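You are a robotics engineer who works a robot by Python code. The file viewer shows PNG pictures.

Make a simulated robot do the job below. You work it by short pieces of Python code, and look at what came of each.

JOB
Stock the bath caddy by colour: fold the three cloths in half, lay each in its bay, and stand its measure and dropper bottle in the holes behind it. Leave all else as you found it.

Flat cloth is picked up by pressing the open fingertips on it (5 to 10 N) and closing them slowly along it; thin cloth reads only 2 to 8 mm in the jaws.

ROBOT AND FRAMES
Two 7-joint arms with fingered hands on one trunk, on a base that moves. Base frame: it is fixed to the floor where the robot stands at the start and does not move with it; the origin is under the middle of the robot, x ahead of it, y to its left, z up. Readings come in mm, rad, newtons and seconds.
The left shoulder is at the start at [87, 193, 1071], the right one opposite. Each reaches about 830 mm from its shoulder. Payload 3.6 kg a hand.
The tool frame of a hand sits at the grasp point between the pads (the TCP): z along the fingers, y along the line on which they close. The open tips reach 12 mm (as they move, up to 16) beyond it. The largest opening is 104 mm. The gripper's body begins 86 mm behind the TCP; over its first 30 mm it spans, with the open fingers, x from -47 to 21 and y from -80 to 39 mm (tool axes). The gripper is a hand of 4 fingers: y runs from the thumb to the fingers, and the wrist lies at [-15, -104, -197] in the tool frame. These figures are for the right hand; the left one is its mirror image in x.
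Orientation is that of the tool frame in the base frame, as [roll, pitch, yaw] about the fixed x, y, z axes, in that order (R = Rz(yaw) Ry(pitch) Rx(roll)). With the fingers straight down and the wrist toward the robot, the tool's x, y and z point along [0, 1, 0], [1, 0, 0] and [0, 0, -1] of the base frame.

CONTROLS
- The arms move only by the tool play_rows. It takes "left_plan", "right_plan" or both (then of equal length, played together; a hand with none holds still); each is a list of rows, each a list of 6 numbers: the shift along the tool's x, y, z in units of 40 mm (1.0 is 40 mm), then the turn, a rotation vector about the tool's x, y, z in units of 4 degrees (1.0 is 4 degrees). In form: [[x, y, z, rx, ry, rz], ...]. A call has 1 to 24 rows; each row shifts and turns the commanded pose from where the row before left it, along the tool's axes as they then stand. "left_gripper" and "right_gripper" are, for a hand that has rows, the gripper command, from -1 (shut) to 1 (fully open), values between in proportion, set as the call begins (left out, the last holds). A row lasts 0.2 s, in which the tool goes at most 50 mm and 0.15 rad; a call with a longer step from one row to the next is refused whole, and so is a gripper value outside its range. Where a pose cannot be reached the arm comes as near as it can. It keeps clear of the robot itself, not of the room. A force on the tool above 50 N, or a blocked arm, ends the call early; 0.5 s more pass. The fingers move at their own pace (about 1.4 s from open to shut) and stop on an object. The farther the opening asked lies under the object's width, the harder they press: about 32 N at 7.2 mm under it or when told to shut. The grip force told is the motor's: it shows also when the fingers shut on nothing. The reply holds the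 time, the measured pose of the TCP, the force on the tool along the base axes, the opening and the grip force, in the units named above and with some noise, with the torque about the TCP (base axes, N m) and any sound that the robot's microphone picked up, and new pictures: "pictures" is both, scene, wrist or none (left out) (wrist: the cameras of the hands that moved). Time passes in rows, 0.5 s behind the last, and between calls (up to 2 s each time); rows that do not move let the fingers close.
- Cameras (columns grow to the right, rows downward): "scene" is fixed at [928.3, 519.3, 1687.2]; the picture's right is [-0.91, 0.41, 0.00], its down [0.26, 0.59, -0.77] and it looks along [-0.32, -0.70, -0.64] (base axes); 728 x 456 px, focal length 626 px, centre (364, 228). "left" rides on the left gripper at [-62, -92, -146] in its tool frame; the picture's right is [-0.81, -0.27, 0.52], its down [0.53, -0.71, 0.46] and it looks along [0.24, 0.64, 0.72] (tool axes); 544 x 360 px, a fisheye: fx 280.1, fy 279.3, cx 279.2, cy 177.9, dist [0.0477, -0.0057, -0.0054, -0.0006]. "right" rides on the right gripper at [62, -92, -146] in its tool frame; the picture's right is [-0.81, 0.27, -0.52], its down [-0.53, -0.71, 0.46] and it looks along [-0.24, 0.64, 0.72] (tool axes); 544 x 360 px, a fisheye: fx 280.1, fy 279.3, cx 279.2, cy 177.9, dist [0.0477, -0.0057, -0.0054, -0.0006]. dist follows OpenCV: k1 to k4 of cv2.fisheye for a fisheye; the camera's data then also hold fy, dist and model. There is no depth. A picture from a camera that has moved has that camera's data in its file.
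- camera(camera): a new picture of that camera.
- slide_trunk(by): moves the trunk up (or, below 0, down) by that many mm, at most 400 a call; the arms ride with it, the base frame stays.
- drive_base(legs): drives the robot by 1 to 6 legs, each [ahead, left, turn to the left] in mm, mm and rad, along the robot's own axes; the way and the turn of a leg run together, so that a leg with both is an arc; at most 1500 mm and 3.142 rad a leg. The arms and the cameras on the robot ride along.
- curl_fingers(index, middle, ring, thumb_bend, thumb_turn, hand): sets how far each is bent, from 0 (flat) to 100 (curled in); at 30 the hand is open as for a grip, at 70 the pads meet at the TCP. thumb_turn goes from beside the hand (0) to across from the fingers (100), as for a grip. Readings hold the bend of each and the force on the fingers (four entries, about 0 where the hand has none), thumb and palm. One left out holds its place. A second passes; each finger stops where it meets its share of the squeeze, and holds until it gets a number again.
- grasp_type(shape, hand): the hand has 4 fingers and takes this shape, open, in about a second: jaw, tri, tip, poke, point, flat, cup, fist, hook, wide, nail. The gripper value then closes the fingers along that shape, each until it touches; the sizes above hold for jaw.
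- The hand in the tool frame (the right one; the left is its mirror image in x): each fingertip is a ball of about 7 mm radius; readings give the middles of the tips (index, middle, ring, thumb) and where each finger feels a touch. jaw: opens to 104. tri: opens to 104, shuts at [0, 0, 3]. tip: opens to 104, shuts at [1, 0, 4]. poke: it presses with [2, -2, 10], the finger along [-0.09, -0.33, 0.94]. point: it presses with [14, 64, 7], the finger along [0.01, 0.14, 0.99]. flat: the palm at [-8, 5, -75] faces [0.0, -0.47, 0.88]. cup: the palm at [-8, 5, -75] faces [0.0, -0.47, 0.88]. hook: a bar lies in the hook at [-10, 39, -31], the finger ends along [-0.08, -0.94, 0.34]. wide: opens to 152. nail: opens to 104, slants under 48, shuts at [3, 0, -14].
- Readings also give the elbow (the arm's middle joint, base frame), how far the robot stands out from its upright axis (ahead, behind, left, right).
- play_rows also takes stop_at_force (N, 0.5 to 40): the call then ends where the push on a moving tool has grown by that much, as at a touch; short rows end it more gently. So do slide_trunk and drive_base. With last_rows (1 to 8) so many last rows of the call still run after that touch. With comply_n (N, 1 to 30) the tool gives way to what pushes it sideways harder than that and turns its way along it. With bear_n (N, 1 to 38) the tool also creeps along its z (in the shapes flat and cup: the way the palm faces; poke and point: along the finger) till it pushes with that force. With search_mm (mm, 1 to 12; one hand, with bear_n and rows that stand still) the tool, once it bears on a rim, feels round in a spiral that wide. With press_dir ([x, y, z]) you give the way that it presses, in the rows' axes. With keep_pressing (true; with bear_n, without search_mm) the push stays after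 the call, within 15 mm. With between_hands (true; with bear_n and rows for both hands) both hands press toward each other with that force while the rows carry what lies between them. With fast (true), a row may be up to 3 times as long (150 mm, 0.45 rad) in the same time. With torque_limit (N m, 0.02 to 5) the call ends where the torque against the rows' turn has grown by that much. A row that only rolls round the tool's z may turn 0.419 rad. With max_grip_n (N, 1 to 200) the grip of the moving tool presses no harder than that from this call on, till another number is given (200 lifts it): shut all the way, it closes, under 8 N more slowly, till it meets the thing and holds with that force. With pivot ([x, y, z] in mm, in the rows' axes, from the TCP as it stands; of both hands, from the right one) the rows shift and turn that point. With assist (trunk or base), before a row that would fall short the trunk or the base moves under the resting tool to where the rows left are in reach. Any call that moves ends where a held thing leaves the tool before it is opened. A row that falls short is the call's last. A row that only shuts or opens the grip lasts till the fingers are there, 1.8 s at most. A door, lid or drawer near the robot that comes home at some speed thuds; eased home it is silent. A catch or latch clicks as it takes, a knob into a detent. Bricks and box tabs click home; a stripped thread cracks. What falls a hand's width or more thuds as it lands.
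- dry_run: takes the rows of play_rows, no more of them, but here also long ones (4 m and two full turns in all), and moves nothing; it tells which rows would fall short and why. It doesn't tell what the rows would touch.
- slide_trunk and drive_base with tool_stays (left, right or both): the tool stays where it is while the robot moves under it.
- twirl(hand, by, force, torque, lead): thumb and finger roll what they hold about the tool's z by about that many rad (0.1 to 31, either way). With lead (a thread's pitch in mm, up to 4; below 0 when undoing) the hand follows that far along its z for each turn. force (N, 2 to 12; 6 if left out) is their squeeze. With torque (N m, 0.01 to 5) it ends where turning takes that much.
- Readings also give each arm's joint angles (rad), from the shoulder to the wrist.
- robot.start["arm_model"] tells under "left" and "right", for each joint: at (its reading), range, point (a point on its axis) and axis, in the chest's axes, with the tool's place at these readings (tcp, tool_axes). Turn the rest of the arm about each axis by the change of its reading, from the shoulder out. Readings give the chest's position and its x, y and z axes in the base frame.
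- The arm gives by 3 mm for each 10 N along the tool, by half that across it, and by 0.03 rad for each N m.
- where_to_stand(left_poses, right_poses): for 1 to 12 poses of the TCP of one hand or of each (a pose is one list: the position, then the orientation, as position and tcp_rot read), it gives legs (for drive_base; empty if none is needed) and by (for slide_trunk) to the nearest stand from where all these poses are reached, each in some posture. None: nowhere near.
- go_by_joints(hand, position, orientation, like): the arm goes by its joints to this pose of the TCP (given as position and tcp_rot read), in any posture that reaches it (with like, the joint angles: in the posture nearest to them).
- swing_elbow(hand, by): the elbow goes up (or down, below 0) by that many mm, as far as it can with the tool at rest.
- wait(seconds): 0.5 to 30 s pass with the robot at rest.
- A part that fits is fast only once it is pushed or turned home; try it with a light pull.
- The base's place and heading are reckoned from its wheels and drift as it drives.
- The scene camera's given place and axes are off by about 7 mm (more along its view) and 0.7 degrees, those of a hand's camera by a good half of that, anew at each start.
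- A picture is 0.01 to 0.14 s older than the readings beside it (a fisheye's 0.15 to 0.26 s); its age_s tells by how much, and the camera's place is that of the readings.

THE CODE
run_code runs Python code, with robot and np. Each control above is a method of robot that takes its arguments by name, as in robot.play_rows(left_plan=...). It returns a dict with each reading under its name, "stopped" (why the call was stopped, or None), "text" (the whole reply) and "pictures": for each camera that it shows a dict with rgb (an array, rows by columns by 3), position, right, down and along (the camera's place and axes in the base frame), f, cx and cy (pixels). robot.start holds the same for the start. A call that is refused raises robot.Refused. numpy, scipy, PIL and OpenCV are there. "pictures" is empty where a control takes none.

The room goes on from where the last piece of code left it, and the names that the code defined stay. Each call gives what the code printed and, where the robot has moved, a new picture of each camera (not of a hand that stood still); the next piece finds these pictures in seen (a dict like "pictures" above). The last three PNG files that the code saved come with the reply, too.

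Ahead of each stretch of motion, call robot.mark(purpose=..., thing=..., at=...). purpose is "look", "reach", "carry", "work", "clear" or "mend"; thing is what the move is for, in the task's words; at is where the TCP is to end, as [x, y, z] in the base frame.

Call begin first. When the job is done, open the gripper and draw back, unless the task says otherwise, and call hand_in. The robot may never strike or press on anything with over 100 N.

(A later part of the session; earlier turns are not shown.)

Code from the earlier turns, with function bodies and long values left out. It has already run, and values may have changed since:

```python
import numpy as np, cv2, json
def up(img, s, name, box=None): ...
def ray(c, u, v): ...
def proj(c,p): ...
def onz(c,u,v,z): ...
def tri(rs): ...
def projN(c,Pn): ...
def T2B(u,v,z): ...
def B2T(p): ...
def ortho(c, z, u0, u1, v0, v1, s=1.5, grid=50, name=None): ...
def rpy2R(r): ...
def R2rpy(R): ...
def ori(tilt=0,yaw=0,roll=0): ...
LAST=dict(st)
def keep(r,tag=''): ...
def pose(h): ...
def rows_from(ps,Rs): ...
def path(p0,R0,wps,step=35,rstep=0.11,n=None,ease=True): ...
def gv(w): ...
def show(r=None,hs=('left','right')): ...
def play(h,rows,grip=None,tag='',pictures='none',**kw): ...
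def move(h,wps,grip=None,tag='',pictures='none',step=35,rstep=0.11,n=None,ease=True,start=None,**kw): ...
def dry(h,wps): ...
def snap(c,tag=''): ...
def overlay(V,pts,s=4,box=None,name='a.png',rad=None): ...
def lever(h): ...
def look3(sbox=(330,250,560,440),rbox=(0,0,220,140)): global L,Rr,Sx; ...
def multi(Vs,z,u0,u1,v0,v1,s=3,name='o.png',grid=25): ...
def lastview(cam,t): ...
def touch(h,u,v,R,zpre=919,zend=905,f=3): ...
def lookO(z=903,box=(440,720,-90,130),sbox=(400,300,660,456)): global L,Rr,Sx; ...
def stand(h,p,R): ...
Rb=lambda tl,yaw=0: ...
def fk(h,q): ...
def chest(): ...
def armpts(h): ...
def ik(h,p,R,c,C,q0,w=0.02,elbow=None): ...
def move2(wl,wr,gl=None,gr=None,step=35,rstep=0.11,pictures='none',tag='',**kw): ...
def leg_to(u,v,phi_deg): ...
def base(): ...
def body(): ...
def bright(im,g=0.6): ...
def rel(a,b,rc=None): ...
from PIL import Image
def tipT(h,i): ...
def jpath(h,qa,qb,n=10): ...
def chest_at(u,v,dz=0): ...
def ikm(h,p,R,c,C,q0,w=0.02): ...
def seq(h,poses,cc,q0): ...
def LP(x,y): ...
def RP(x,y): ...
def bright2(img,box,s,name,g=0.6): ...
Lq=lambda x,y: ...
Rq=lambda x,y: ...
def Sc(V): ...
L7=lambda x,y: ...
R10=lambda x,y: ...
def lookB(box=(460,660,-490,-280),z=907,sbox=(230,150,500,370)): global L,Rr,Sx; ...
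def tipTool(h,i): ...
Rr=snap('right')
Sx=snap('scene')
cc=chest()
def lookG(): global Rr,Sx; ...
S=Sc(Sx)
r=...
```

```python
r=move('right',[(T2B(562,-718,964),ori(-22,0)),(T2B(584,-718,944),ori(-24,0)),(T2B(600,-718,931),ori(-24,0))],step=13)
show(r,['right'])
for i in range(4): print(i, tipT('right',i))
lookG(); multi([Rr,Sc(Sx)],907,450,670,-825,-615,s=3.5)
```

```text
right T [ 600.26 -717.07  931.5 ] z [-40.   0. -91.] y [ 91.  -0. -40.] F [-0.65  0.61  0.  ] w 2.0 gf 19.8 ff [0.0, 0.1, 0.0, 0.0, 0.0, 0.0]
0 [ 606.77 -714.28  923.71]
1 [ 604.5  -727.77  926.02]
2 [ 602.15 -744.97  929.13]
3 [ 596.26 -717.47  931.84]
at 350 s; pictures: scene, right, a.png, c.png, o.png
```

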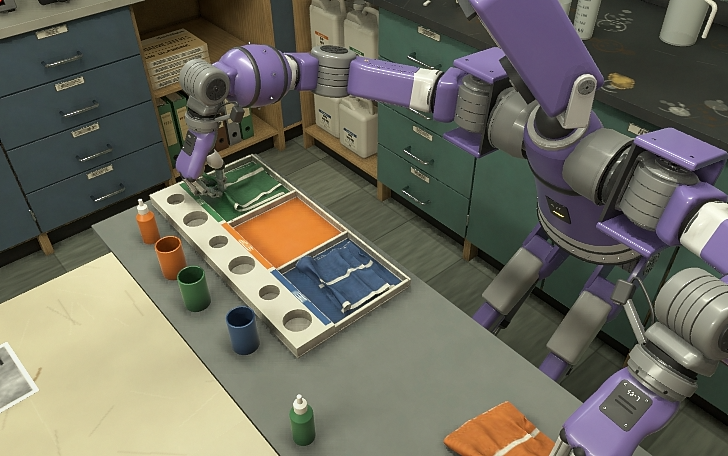

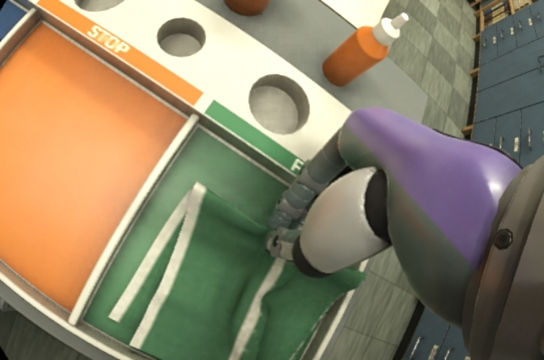

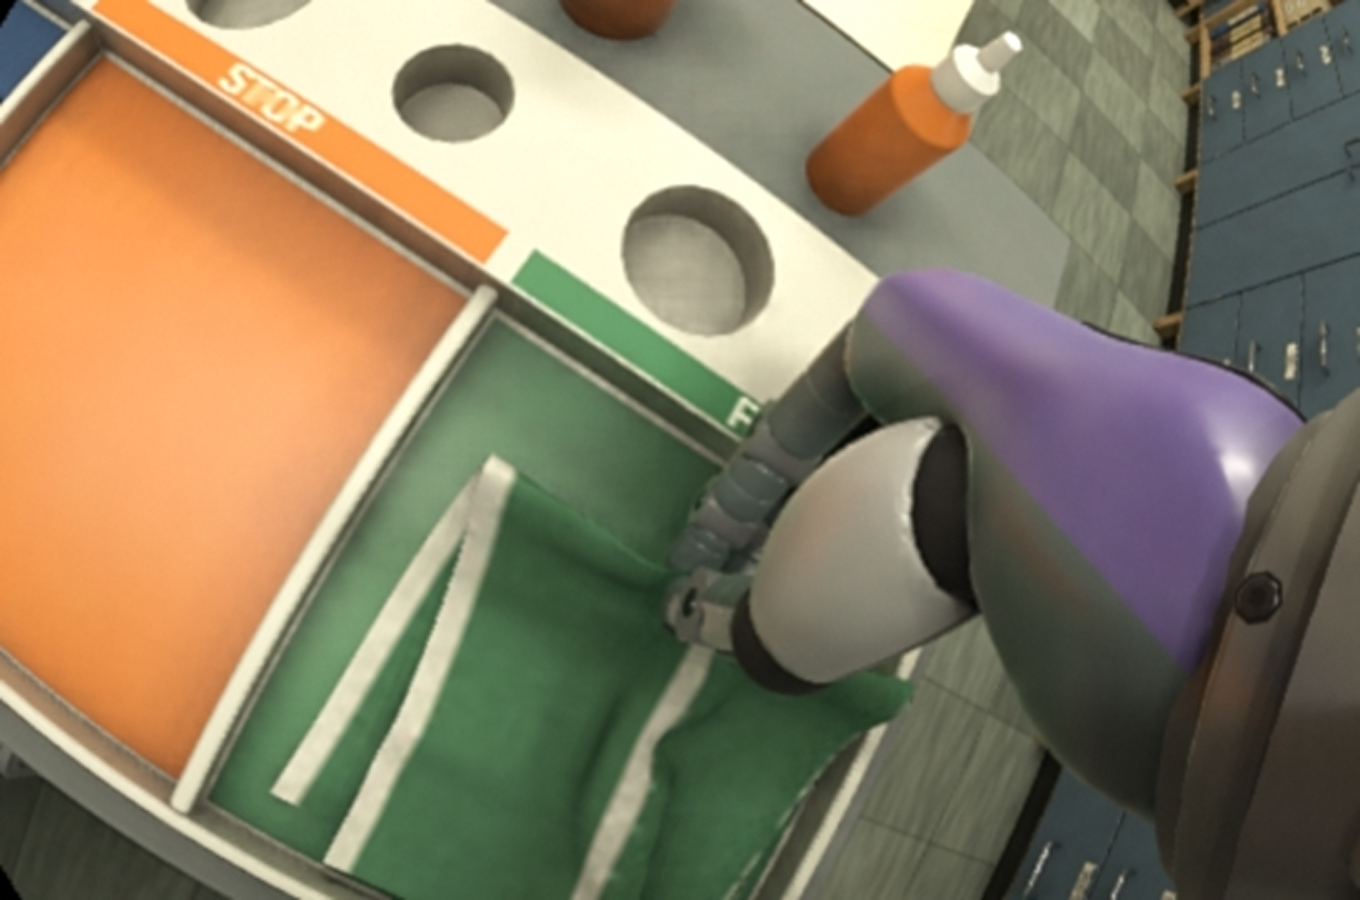

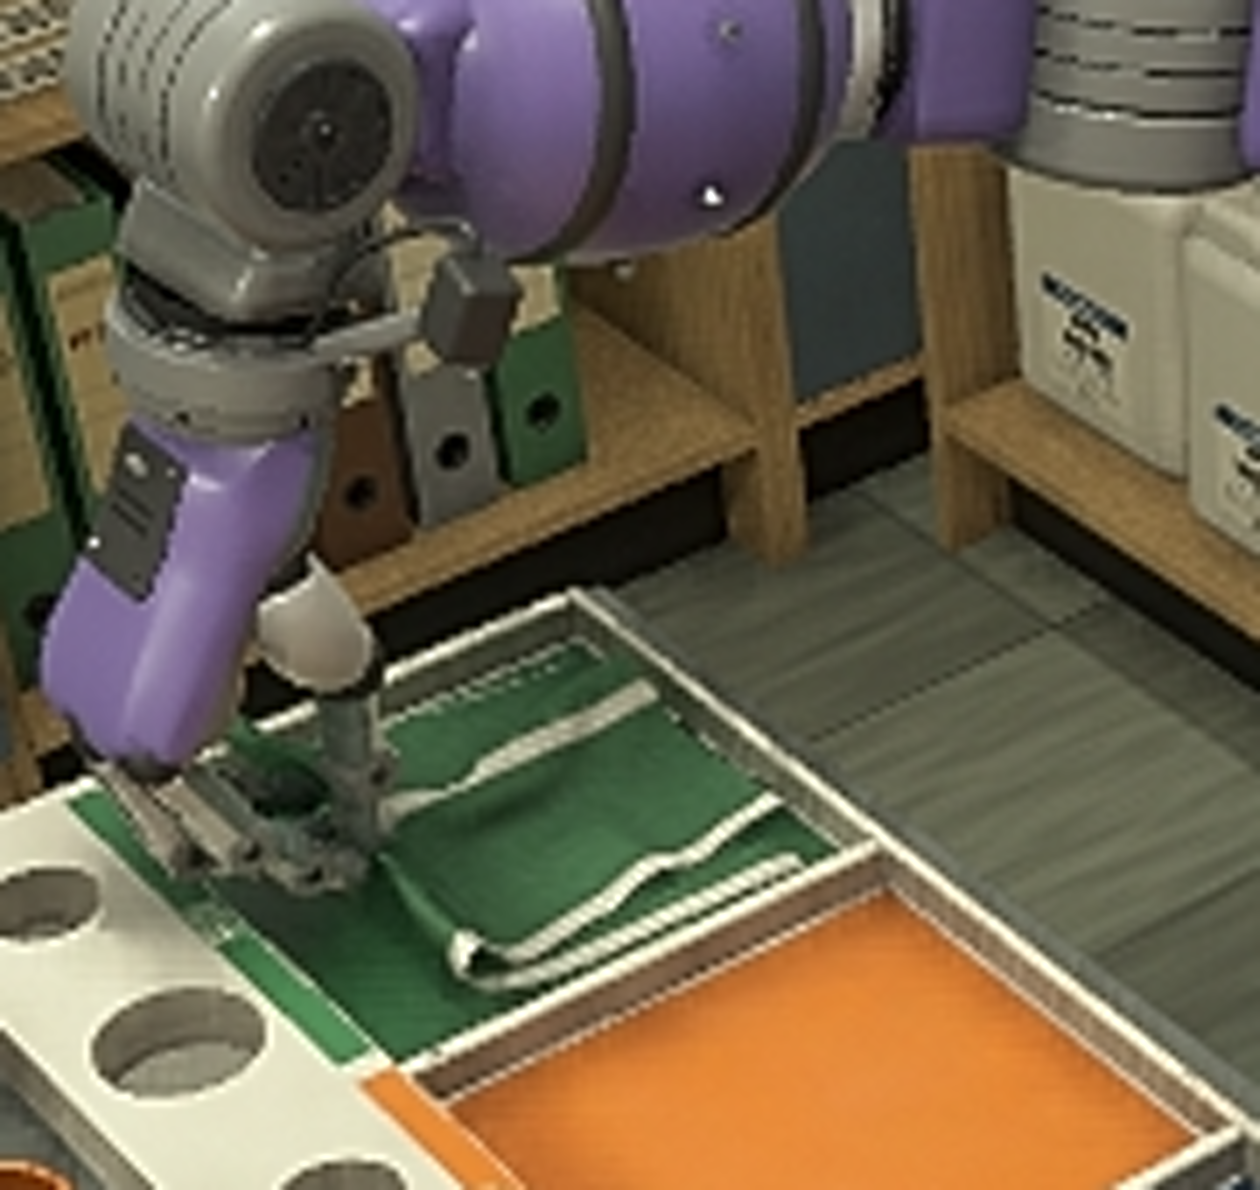

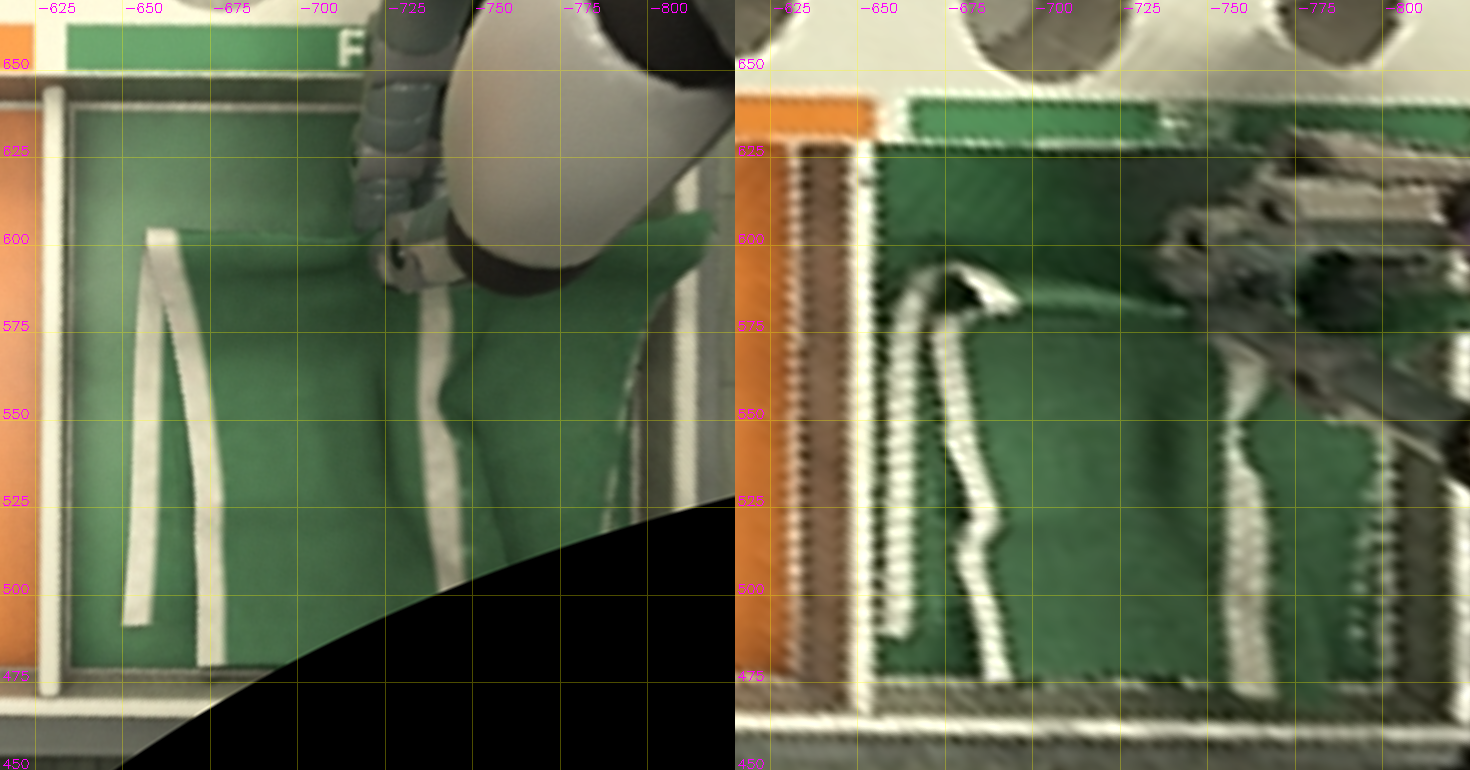

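```python
r=move('right',[(T2B(609,-715,936),ori(-17,0))],n=3,ease=False)
show(r,['right'])
robot.mark(purpose='clear',thing='green cloth',at=list(T2B(570,-712,975)))
r=move('right',[(T2B(608,-715,940),ori(-15,0)),(T2B(603,-715,958),ori(-13,0)),(T2B(565,-712,975),ori(-10,0))],grip=gv(20),step=12,max_grip_n=200)
show(r,['right'])
lookG(); multi([Rr,Sc(Sx)],907,450,670,-825,-615,s=3.5)
```

```text
right T [ 610.16 -717.1   934.7 ] z [-30.   0. -95.] y [ 95.   0. -30.] F [-0.34 -0.11  0.  ] w 2.0 gf 19.7 ff [0.1, 0.0, 0.0, 0.1, 0.1, 0.0]
right T [ 563.59 -712.3   975.6 ] z [-17.  -0. -99.] y [ 99.  -0. -17.] F [0.05 0.51 0.9 ] w 20.6 gf 0.0 ff [0.0, 0.0, 0.0, 0.0, 0.1, 0.0]
at 353 s; pictures: scene, right, a.png, c.png, o.png
```

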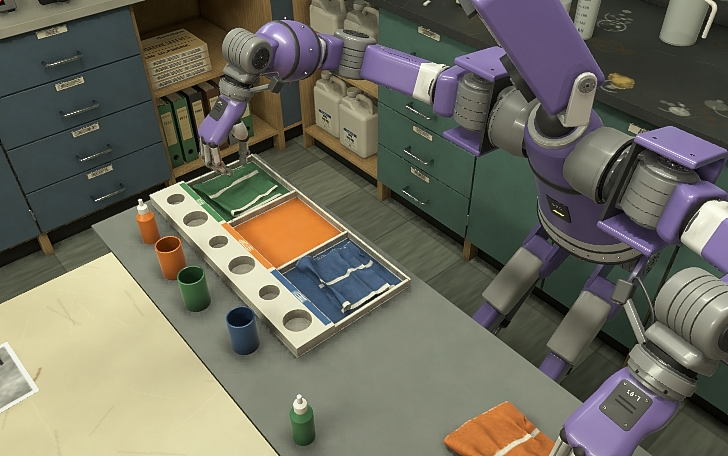

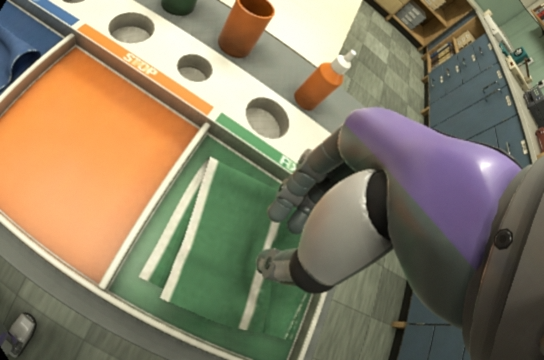

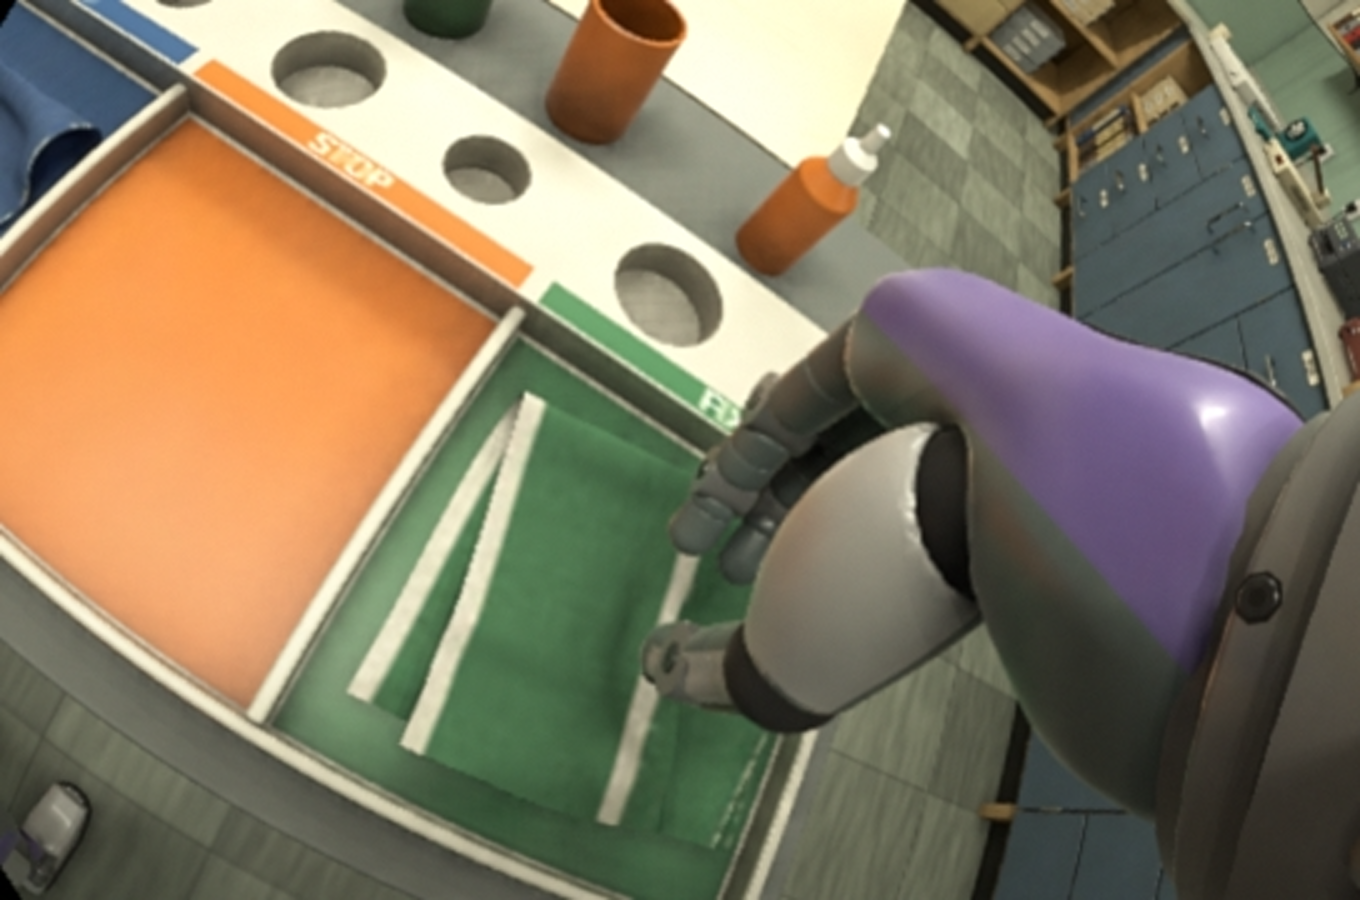

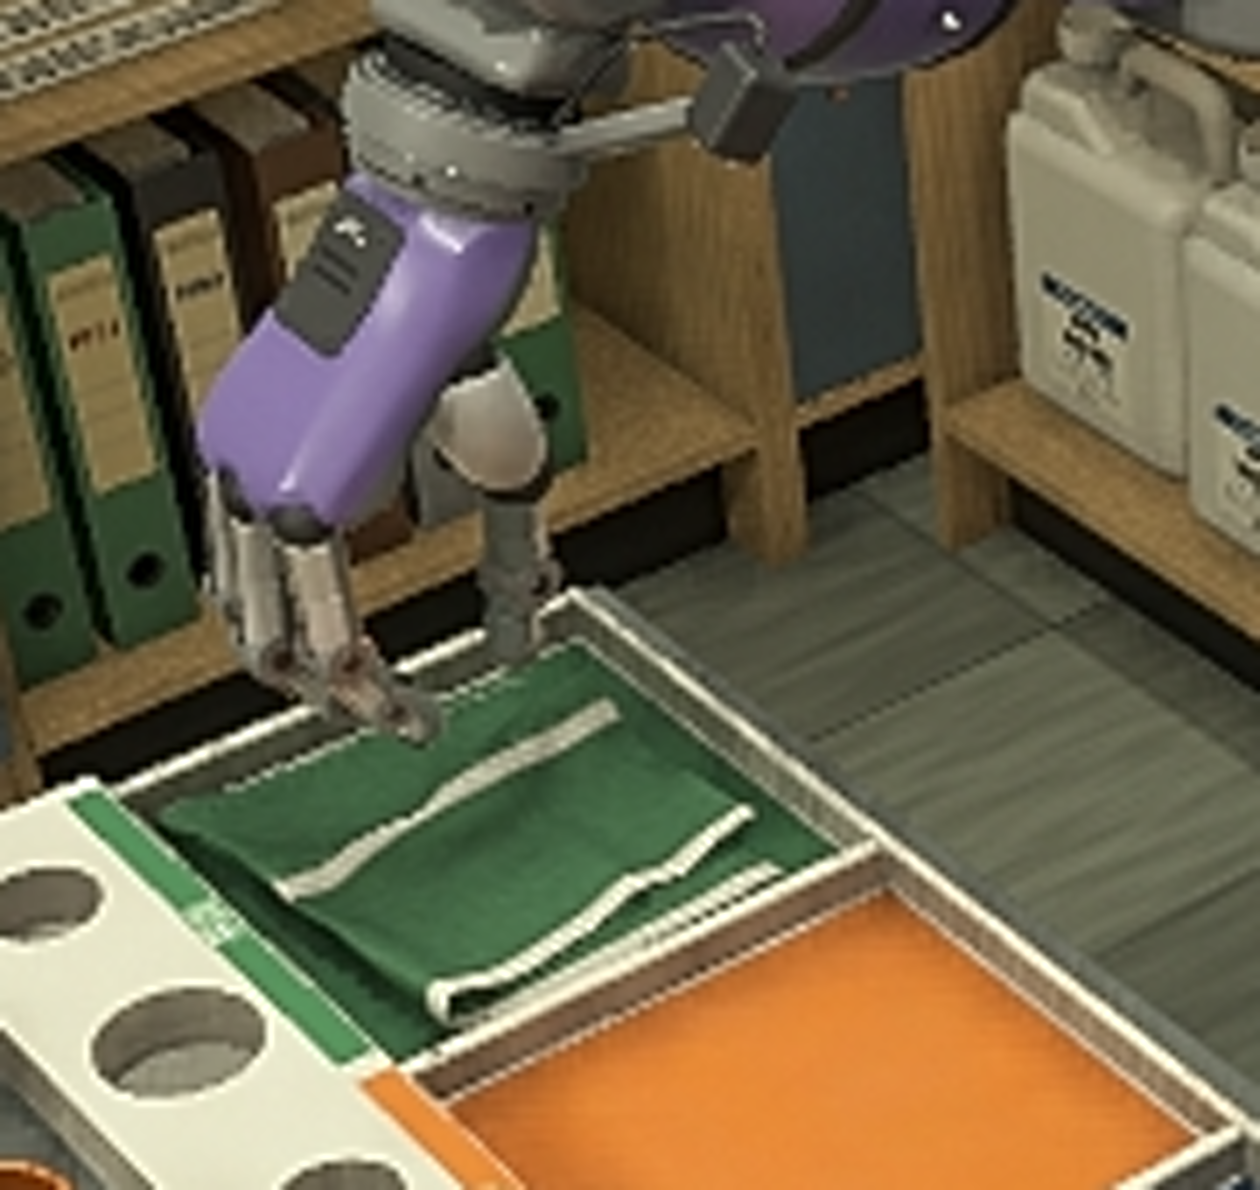

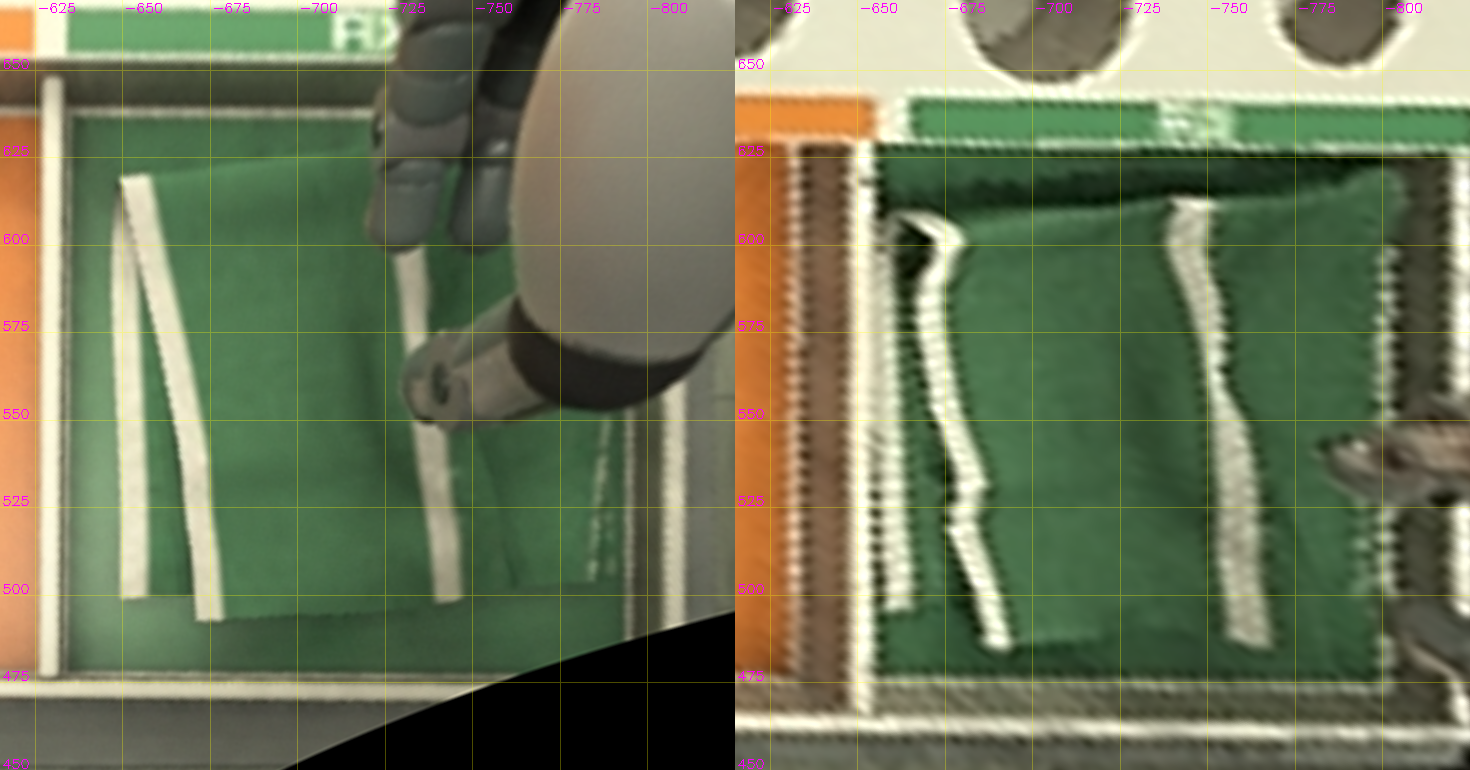

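```python
cc=chest()
for yw in (60,75,90):
    print(yw); seq('right',[('a',T2B(540,-730,965),ori(-5,yw/2)),('b',T2B(520,-745,945),ori(0,yw)),('c',T2B(520,-745,916),ori(0,yw))],cc,LAST['right_joint angles'])
    print(dry('right',[(T2B(540,-730,965),ori(-5,yw/2)),(T2B(520,-745,945),ori(0,yw)),(T2B(520,-745,916),ori(0,yw))]))
multi([Rr],909,470,600,-810,-640,s=8,grid=10)
im=np.array(Image.open('o.png')).astype(float); im=np.clip((im-30)*1.7,0,255).astype(np.uint8); Image.fromarray(im).save('o.png')
```

```text
60
a          [2.21, 1.48, -1.3, 1.53, 1.82, -1.39, -0.48] err 0.0 el [ 198. -765. 1082.] min margin 0.62 j6
b          [2.47, 1.45, -1.68, 1.28, 2.16, -1.52, -1.19] err 0.0 el [ 208. -762. 1089.] min margin 0.48 j6
c          [2.42, 1.46, -1.72, 1.3, 2.18, -1.45, -1.23] err 0.0 el [ 204. -763. 1083.] min margin 0.55 j1
every row is in reach
right fingertips at the last pose, as now bent (base frame): [[710.0, -546.0, 912.0], [727.0, -550.0, 912.0], [743.0, -553.0, 916.0], [708.0, -581.0, 913.0]]
75
a          [2.19, 1.45, -1.28, 1.47, 1.88, -1.44, -0.63] err 0.0 el [ 207. -763. 1082.] min margin 0.57 j6
b          [2.5, 1.34, -1.76, 1.13, 2.23, -1.68, -1.46] err 0.0 el [ 238. -754. 1099.] min margin 0.33 j6
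c          [2.48, 1.36, -1.84, 1.15, 2.26, -1.6, -1.51] err 0.0 el [ 235. -756. 1094.] min margin 0.40 j6
every row is in reach
right fingertips at the last pose, as now bent (base frame): [[705.0, -547.0, 912.0], [722.0, -546.0, 912.0], [739.0, -545.0, 916.0], [712.0, -582.0, 913.0]]
90
a          [2.18, 1.42, -1.26, 1.4, 1.92, -1.5, -0.78] err 0.0 el [ 217. -761. 1082.] min margin 0.51 j6
b          [2.55, 1.23, -1.91, 0.98, 2.3, -1.82, -1.74] err 0.0 el [ 268. -742. 1112.] min margin 0.19 j6
c          [2.53, 1.24, -1.98, 1.01, 2.33, -1.74, -1.78] err 0.0 el [ 266. -744. 1106.] min margin 0.26 j6
every row is in reach
right fingertips at the last pose, as now bent (base frame): [[701.0, -549.0, 912.0], [718.0, -544.0, 912.0], [734.0, -538.0, 916.0], [717.0, -581.0, 913.0]]
at 353 s; pictures: scene, o.png
```

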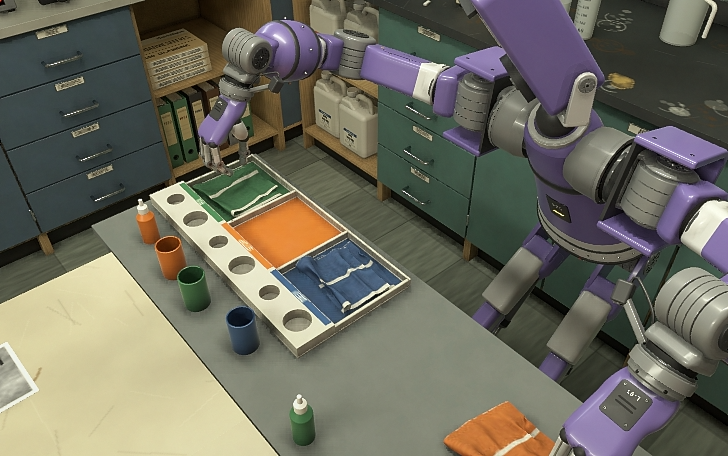

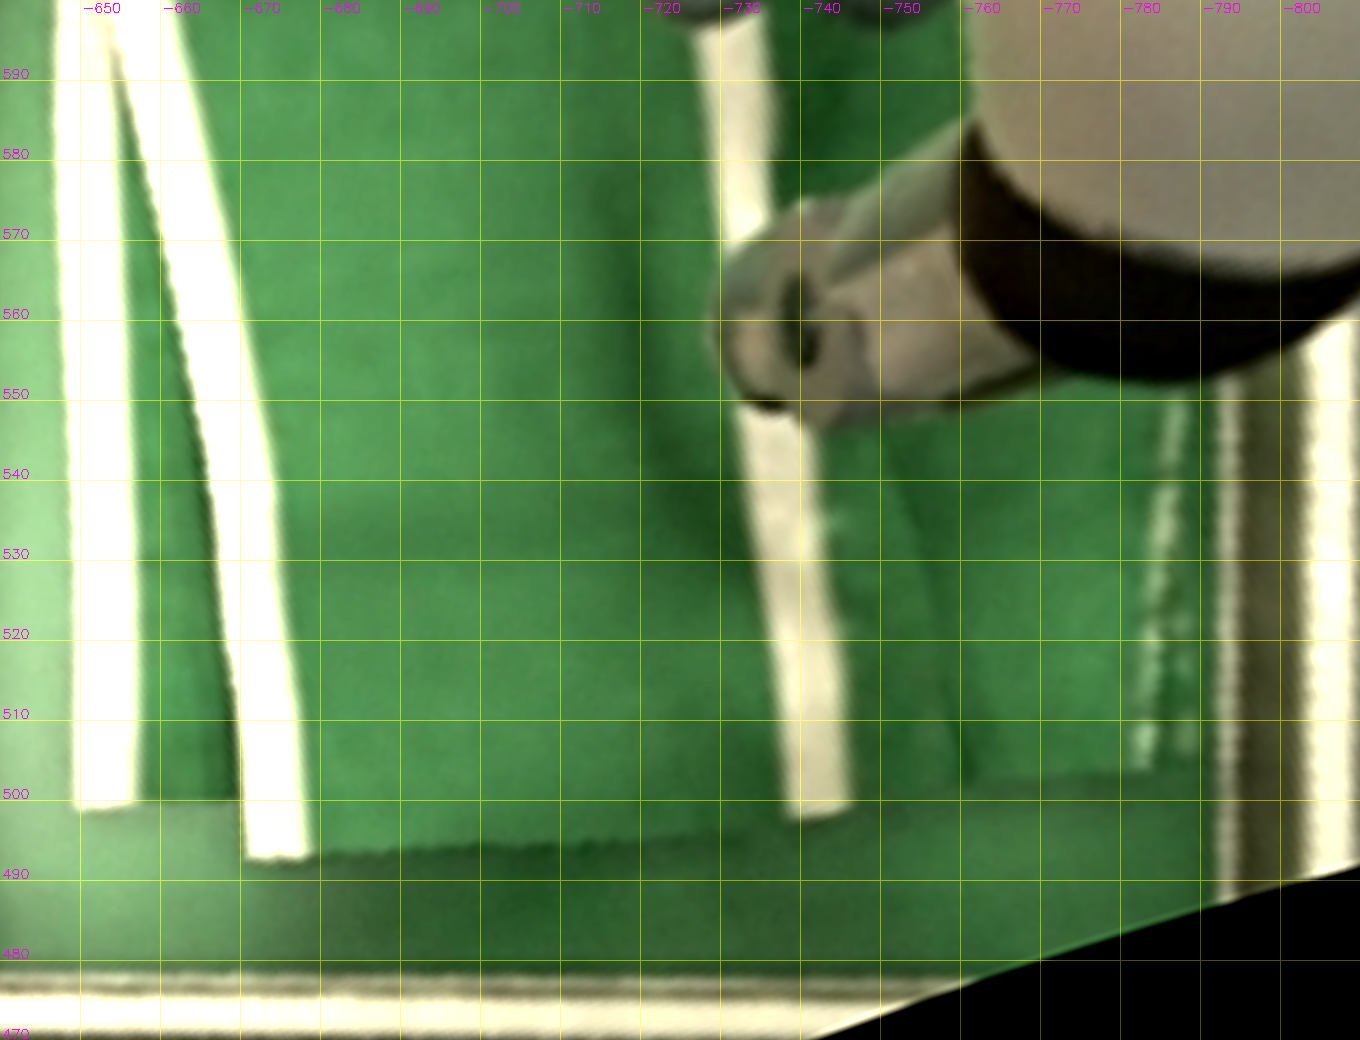

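```python
robot.mark(purpose='work',thing='green cloth',at=list(T2B(521,-742,915)))
R=ori(0.7,84)
r=move('right',[(T2B(540,-730,962),ori(-4,45)),(T2B(521,-742,938),R),(T2B(521,-742,927),R)],grip=gv(44),step=25,rstep=.13)
print([k for k in LAST if k.startswith('right')])
print(B2T(np.array(LAST['right_torque'])))
show(r,['right'])
for i in range(4): print(i, tipT('right',i))
lookG(); multi([Rr,Sc(Sx)],909,450,670,-825,-615,s=3.5)
```

```text
['right_position', 'right_tcp_rot', 'right_force', 'right_torque', 'right_grip_width', 'right_grip_force', 'right_shape', 'right_bend', 'right_finger forces', 'right_fingertips', 'right_joint angles', 'right_elbow', 'right_mean force', "right joints allow a turn about the tool's z of", 'right hand out of reach, approached as far as the arm can']
[-0.03 -0.   -0.01]
right T [ 521.98 -740.59  927.5 ] z [   0.    1. -100.] y [10. 99.  1.] F [ 0.33 -0.31 -0.3 ] w 43.3 gf 0.0 ff [0.0, 0.0, 0.0, 0.0, 0.1, 0.0]
0 [ 519.52 -710.93  923.73]
1 [ 536.73 -712.71  923.75]
2 [ 553.07 -713.15  928.48]
3 [ 518.94 -769.99  923.86]
at 357 s; pictures: scene, right, a.png, c.png, o.png
```

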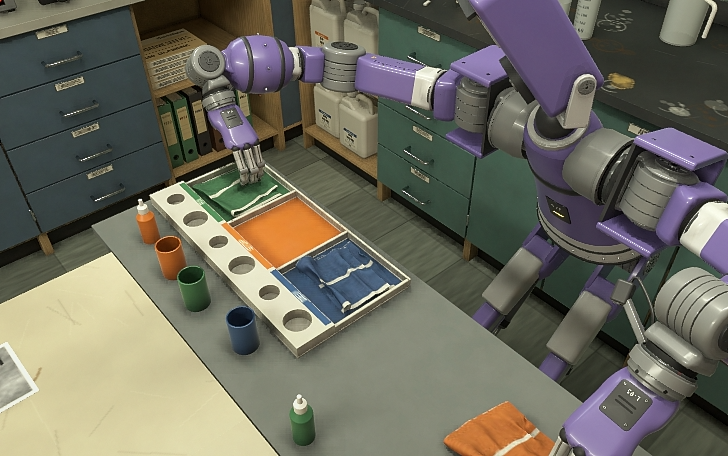

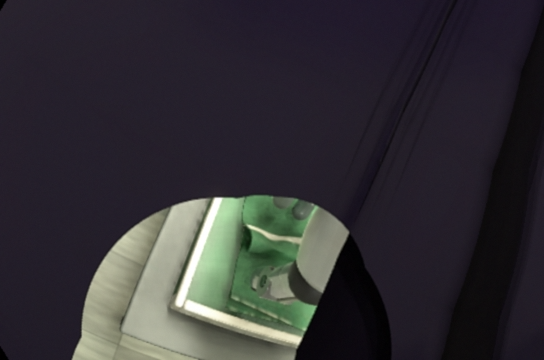

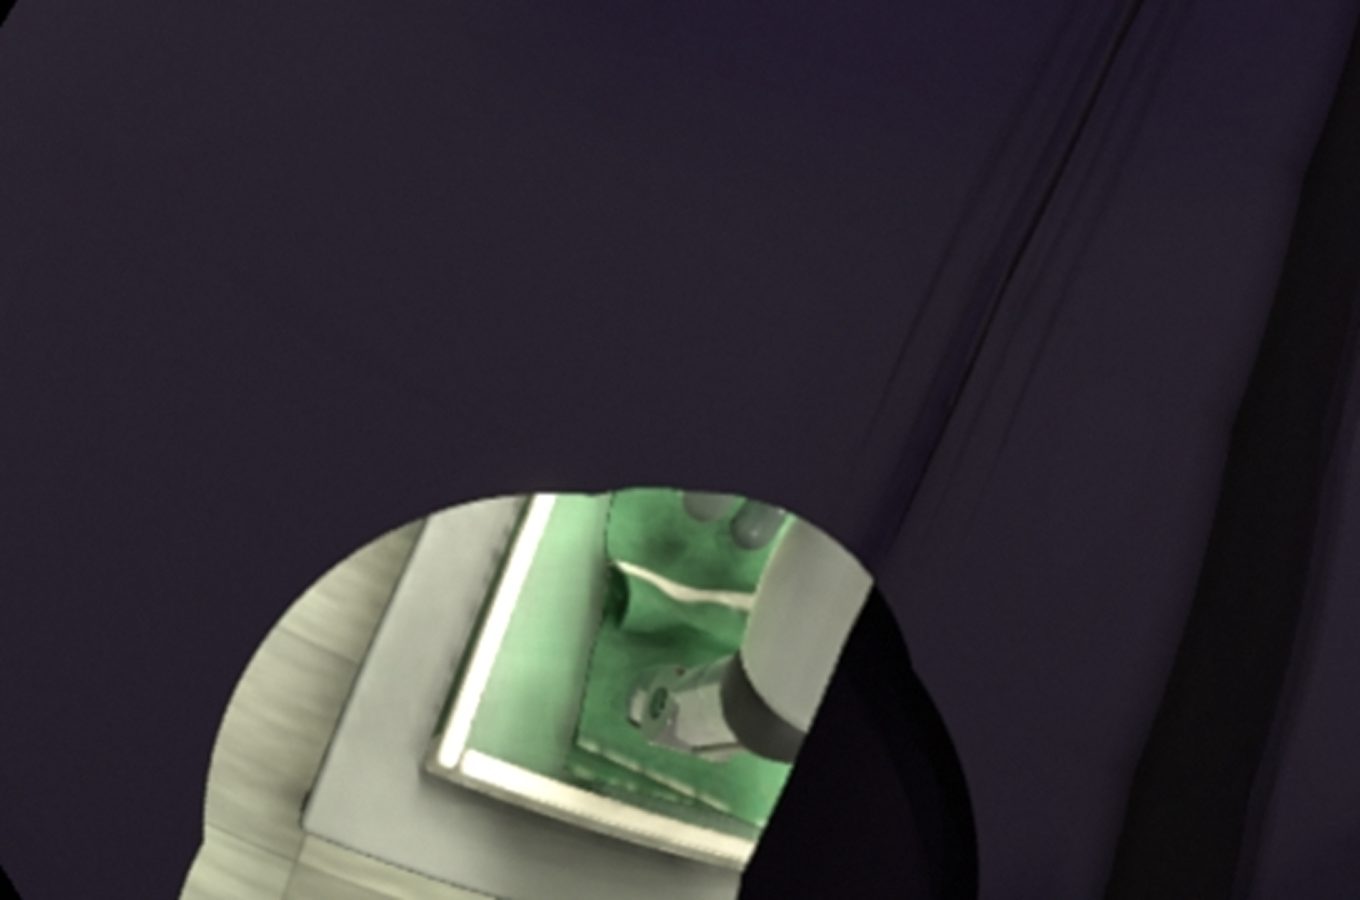

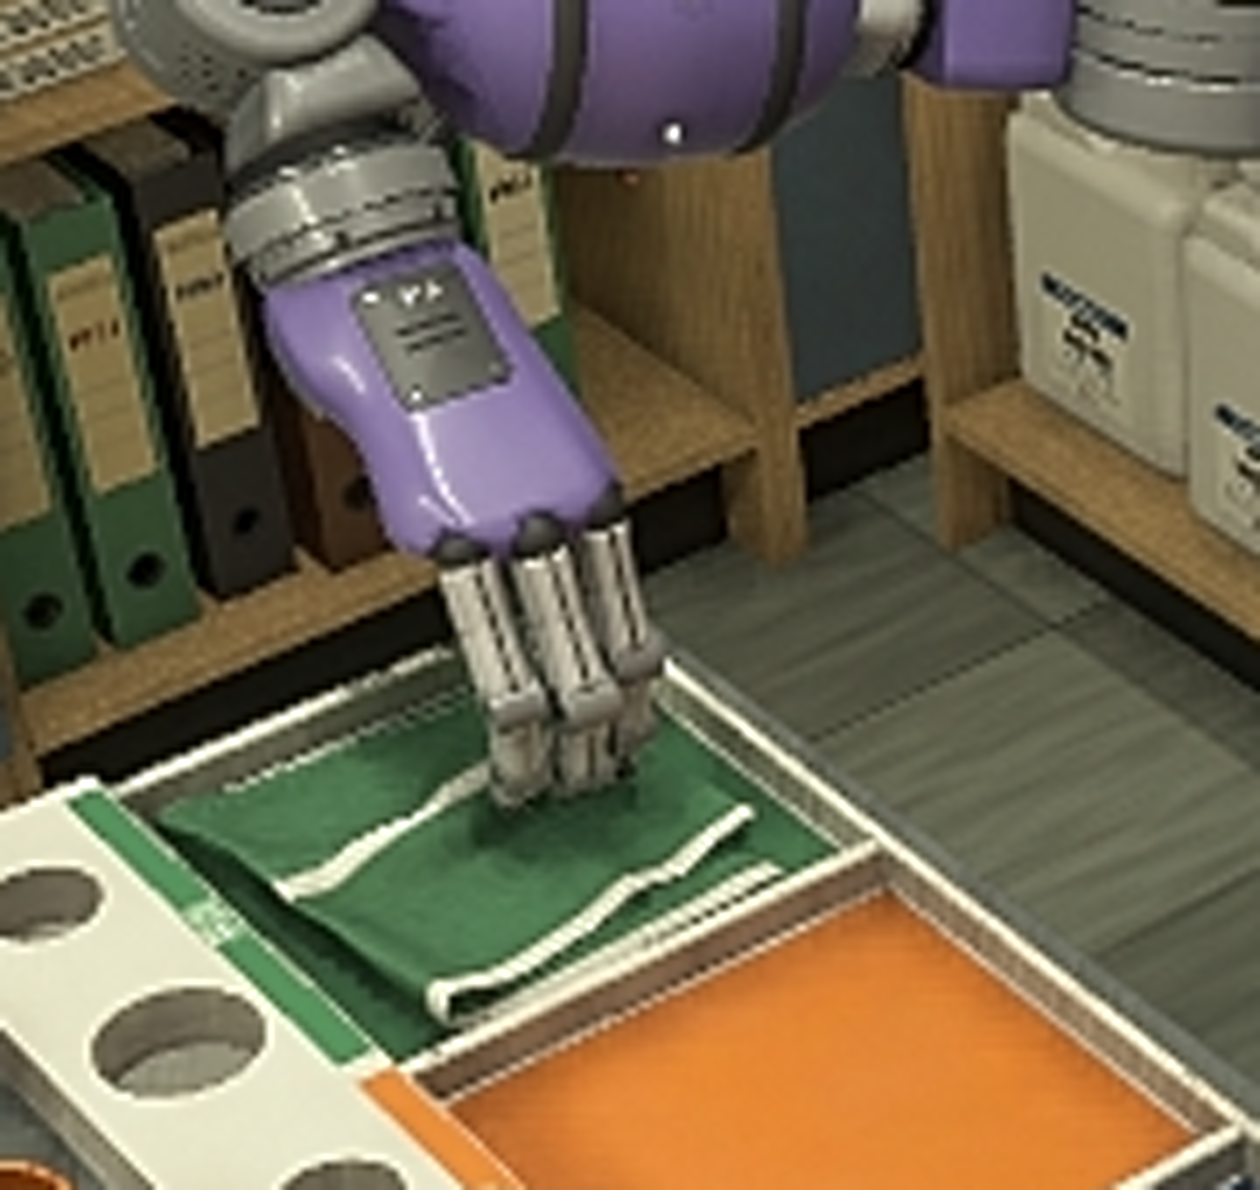

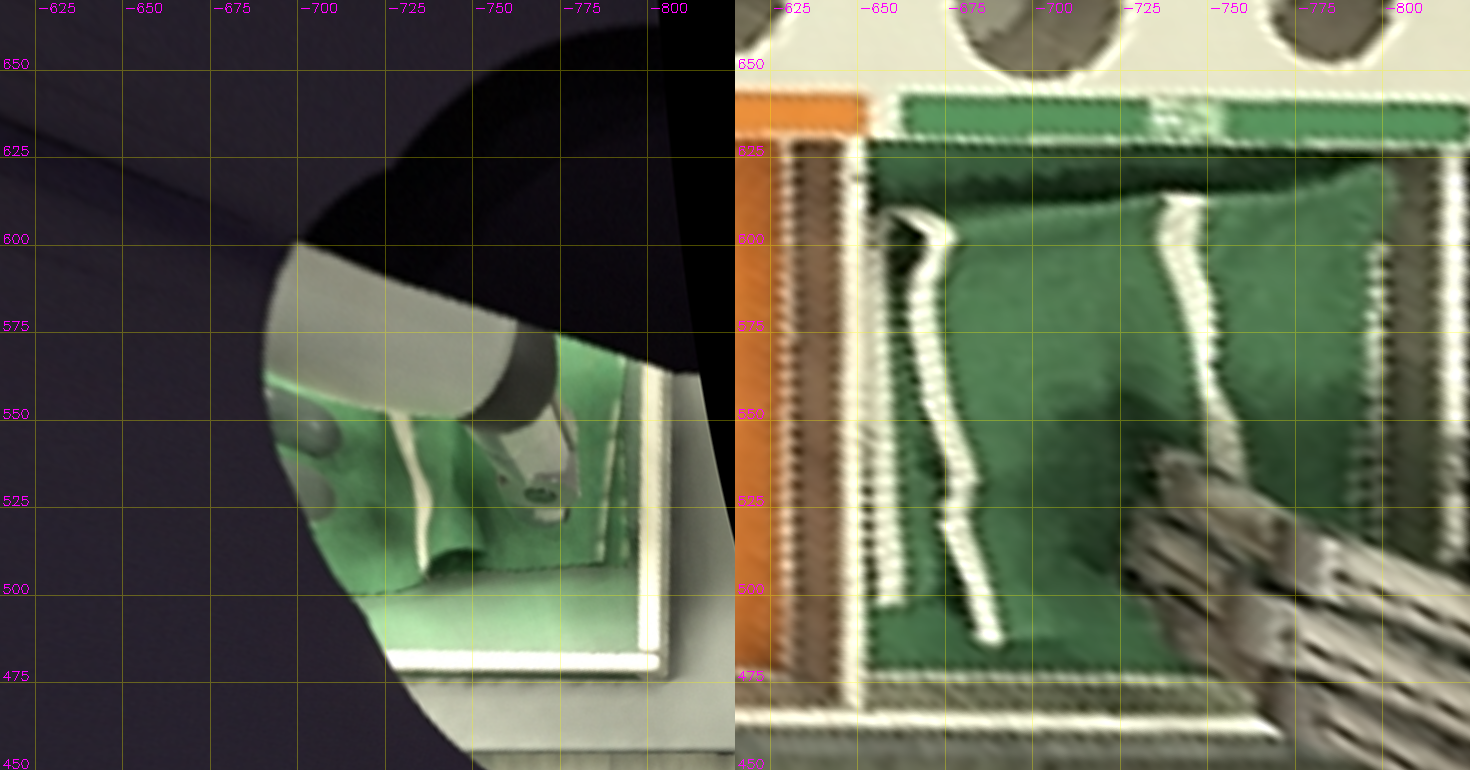

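```python
R=ori(0.7,84)
r=move('right',[(T2B(521,-742,910),R)],step=3.5,ease=False,stop_at_force=2.5)
show(r,['right']); print(r['text'][-900:])
p=B2T(pose('right')[0])
z0=p[2]-0.6
yh=np.array([np.cos(np.radians(84)),np.sin(np.radians(84))])
r=move('right',[(T2B(p[0]+7*yh[0],p[1]+7*yh[1],z0),R)],grip=gv(57),n=1,ease=False)
show(r,['right']); print(B2T(np.array(LAST['right_torque'])))
for i in range(4): print(i, tipT('right',i))
lookG(); multi([Rr,Sc(Sx)],909,450,670,-825,-615,s=3.5)
```

```text
STOPPED: stopped in row 5 (right hand): the force on the tool changed by as much as was asked; the commanded pose now lies on the row's line, as far along as the tool got
right T [ 521.42 -741.05  918.9 ] z [   0.    1. -100.] y [10. 99.  1.] F [-0.36 -0.52  0.4 ] w 44.0 gf 0.0 ff [0.1, 0.0, 0.0, 0.0, 0.1, 0.1]
0.6, 0.4]
right_torque: [-0.04, -0.06, 0.02]
right_grip_width: 44.0
right_grip_force: 0.0
right_shape: jaw
right_bend: [53.0, 53.0, 53.0, 53.0, 100.0]
right_finger forces: [0.1, 0.0, 0.0, 0.0, 0.1, 0.1]
right_fingertips: [[5.5, 29.2, 4.1], [-11.8, 29.2, 4.1], [-28.1, 30.5, -0.6], [0.0, -29.6, 3.3]]
right_joint angles: [2.115, 1.29, -1.316, 1.068, 2.126, -1.794, -1.583]
right_elbow: [459.9, -643.8, 1071.0]
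right joints allow a turn about the tool's z of: [4.538, -0.349]
trunk travel left (down, up): [-298.0, 238.0]
robot x, y, heading: [140.5, -232.6, 0.271]
stands out: [622.0, 285.0, 547.0, 650.0]
chest position: [204.7, -212.2, 1081.1]
chest axes: [[0.7956, 0.2209, -0.5641], [-0.2677, 0.9635, -0.0001], [0.5435, 0.1511, 0.8257]]
stopped in row 5 (right hand): the force on the tool changed by as much as was asked; the commanded pose now lies on the row's line, as far along as the tool got
right T [ 522.22 -734.19  918.9 ] z [   0.    1. -100.] y [10. 99.  1.] F [0.35 0.83 1.2 ] w 56.9 gf 0.0 ff [0.0, 0.0, 0.0, 0.0, 0.0, 0.1]
[-0.04 -0.01  0.  ]
0 [ 520.68 -698.5   915.47]
1 [ 537.13 -700.81  915.07]
2 [ 553.84 -701.58  919.88]
3 [ 518.68 -772.2   915.9 ]
at 359 s; pictures: scene, right, a.png, c.png, o.png
```

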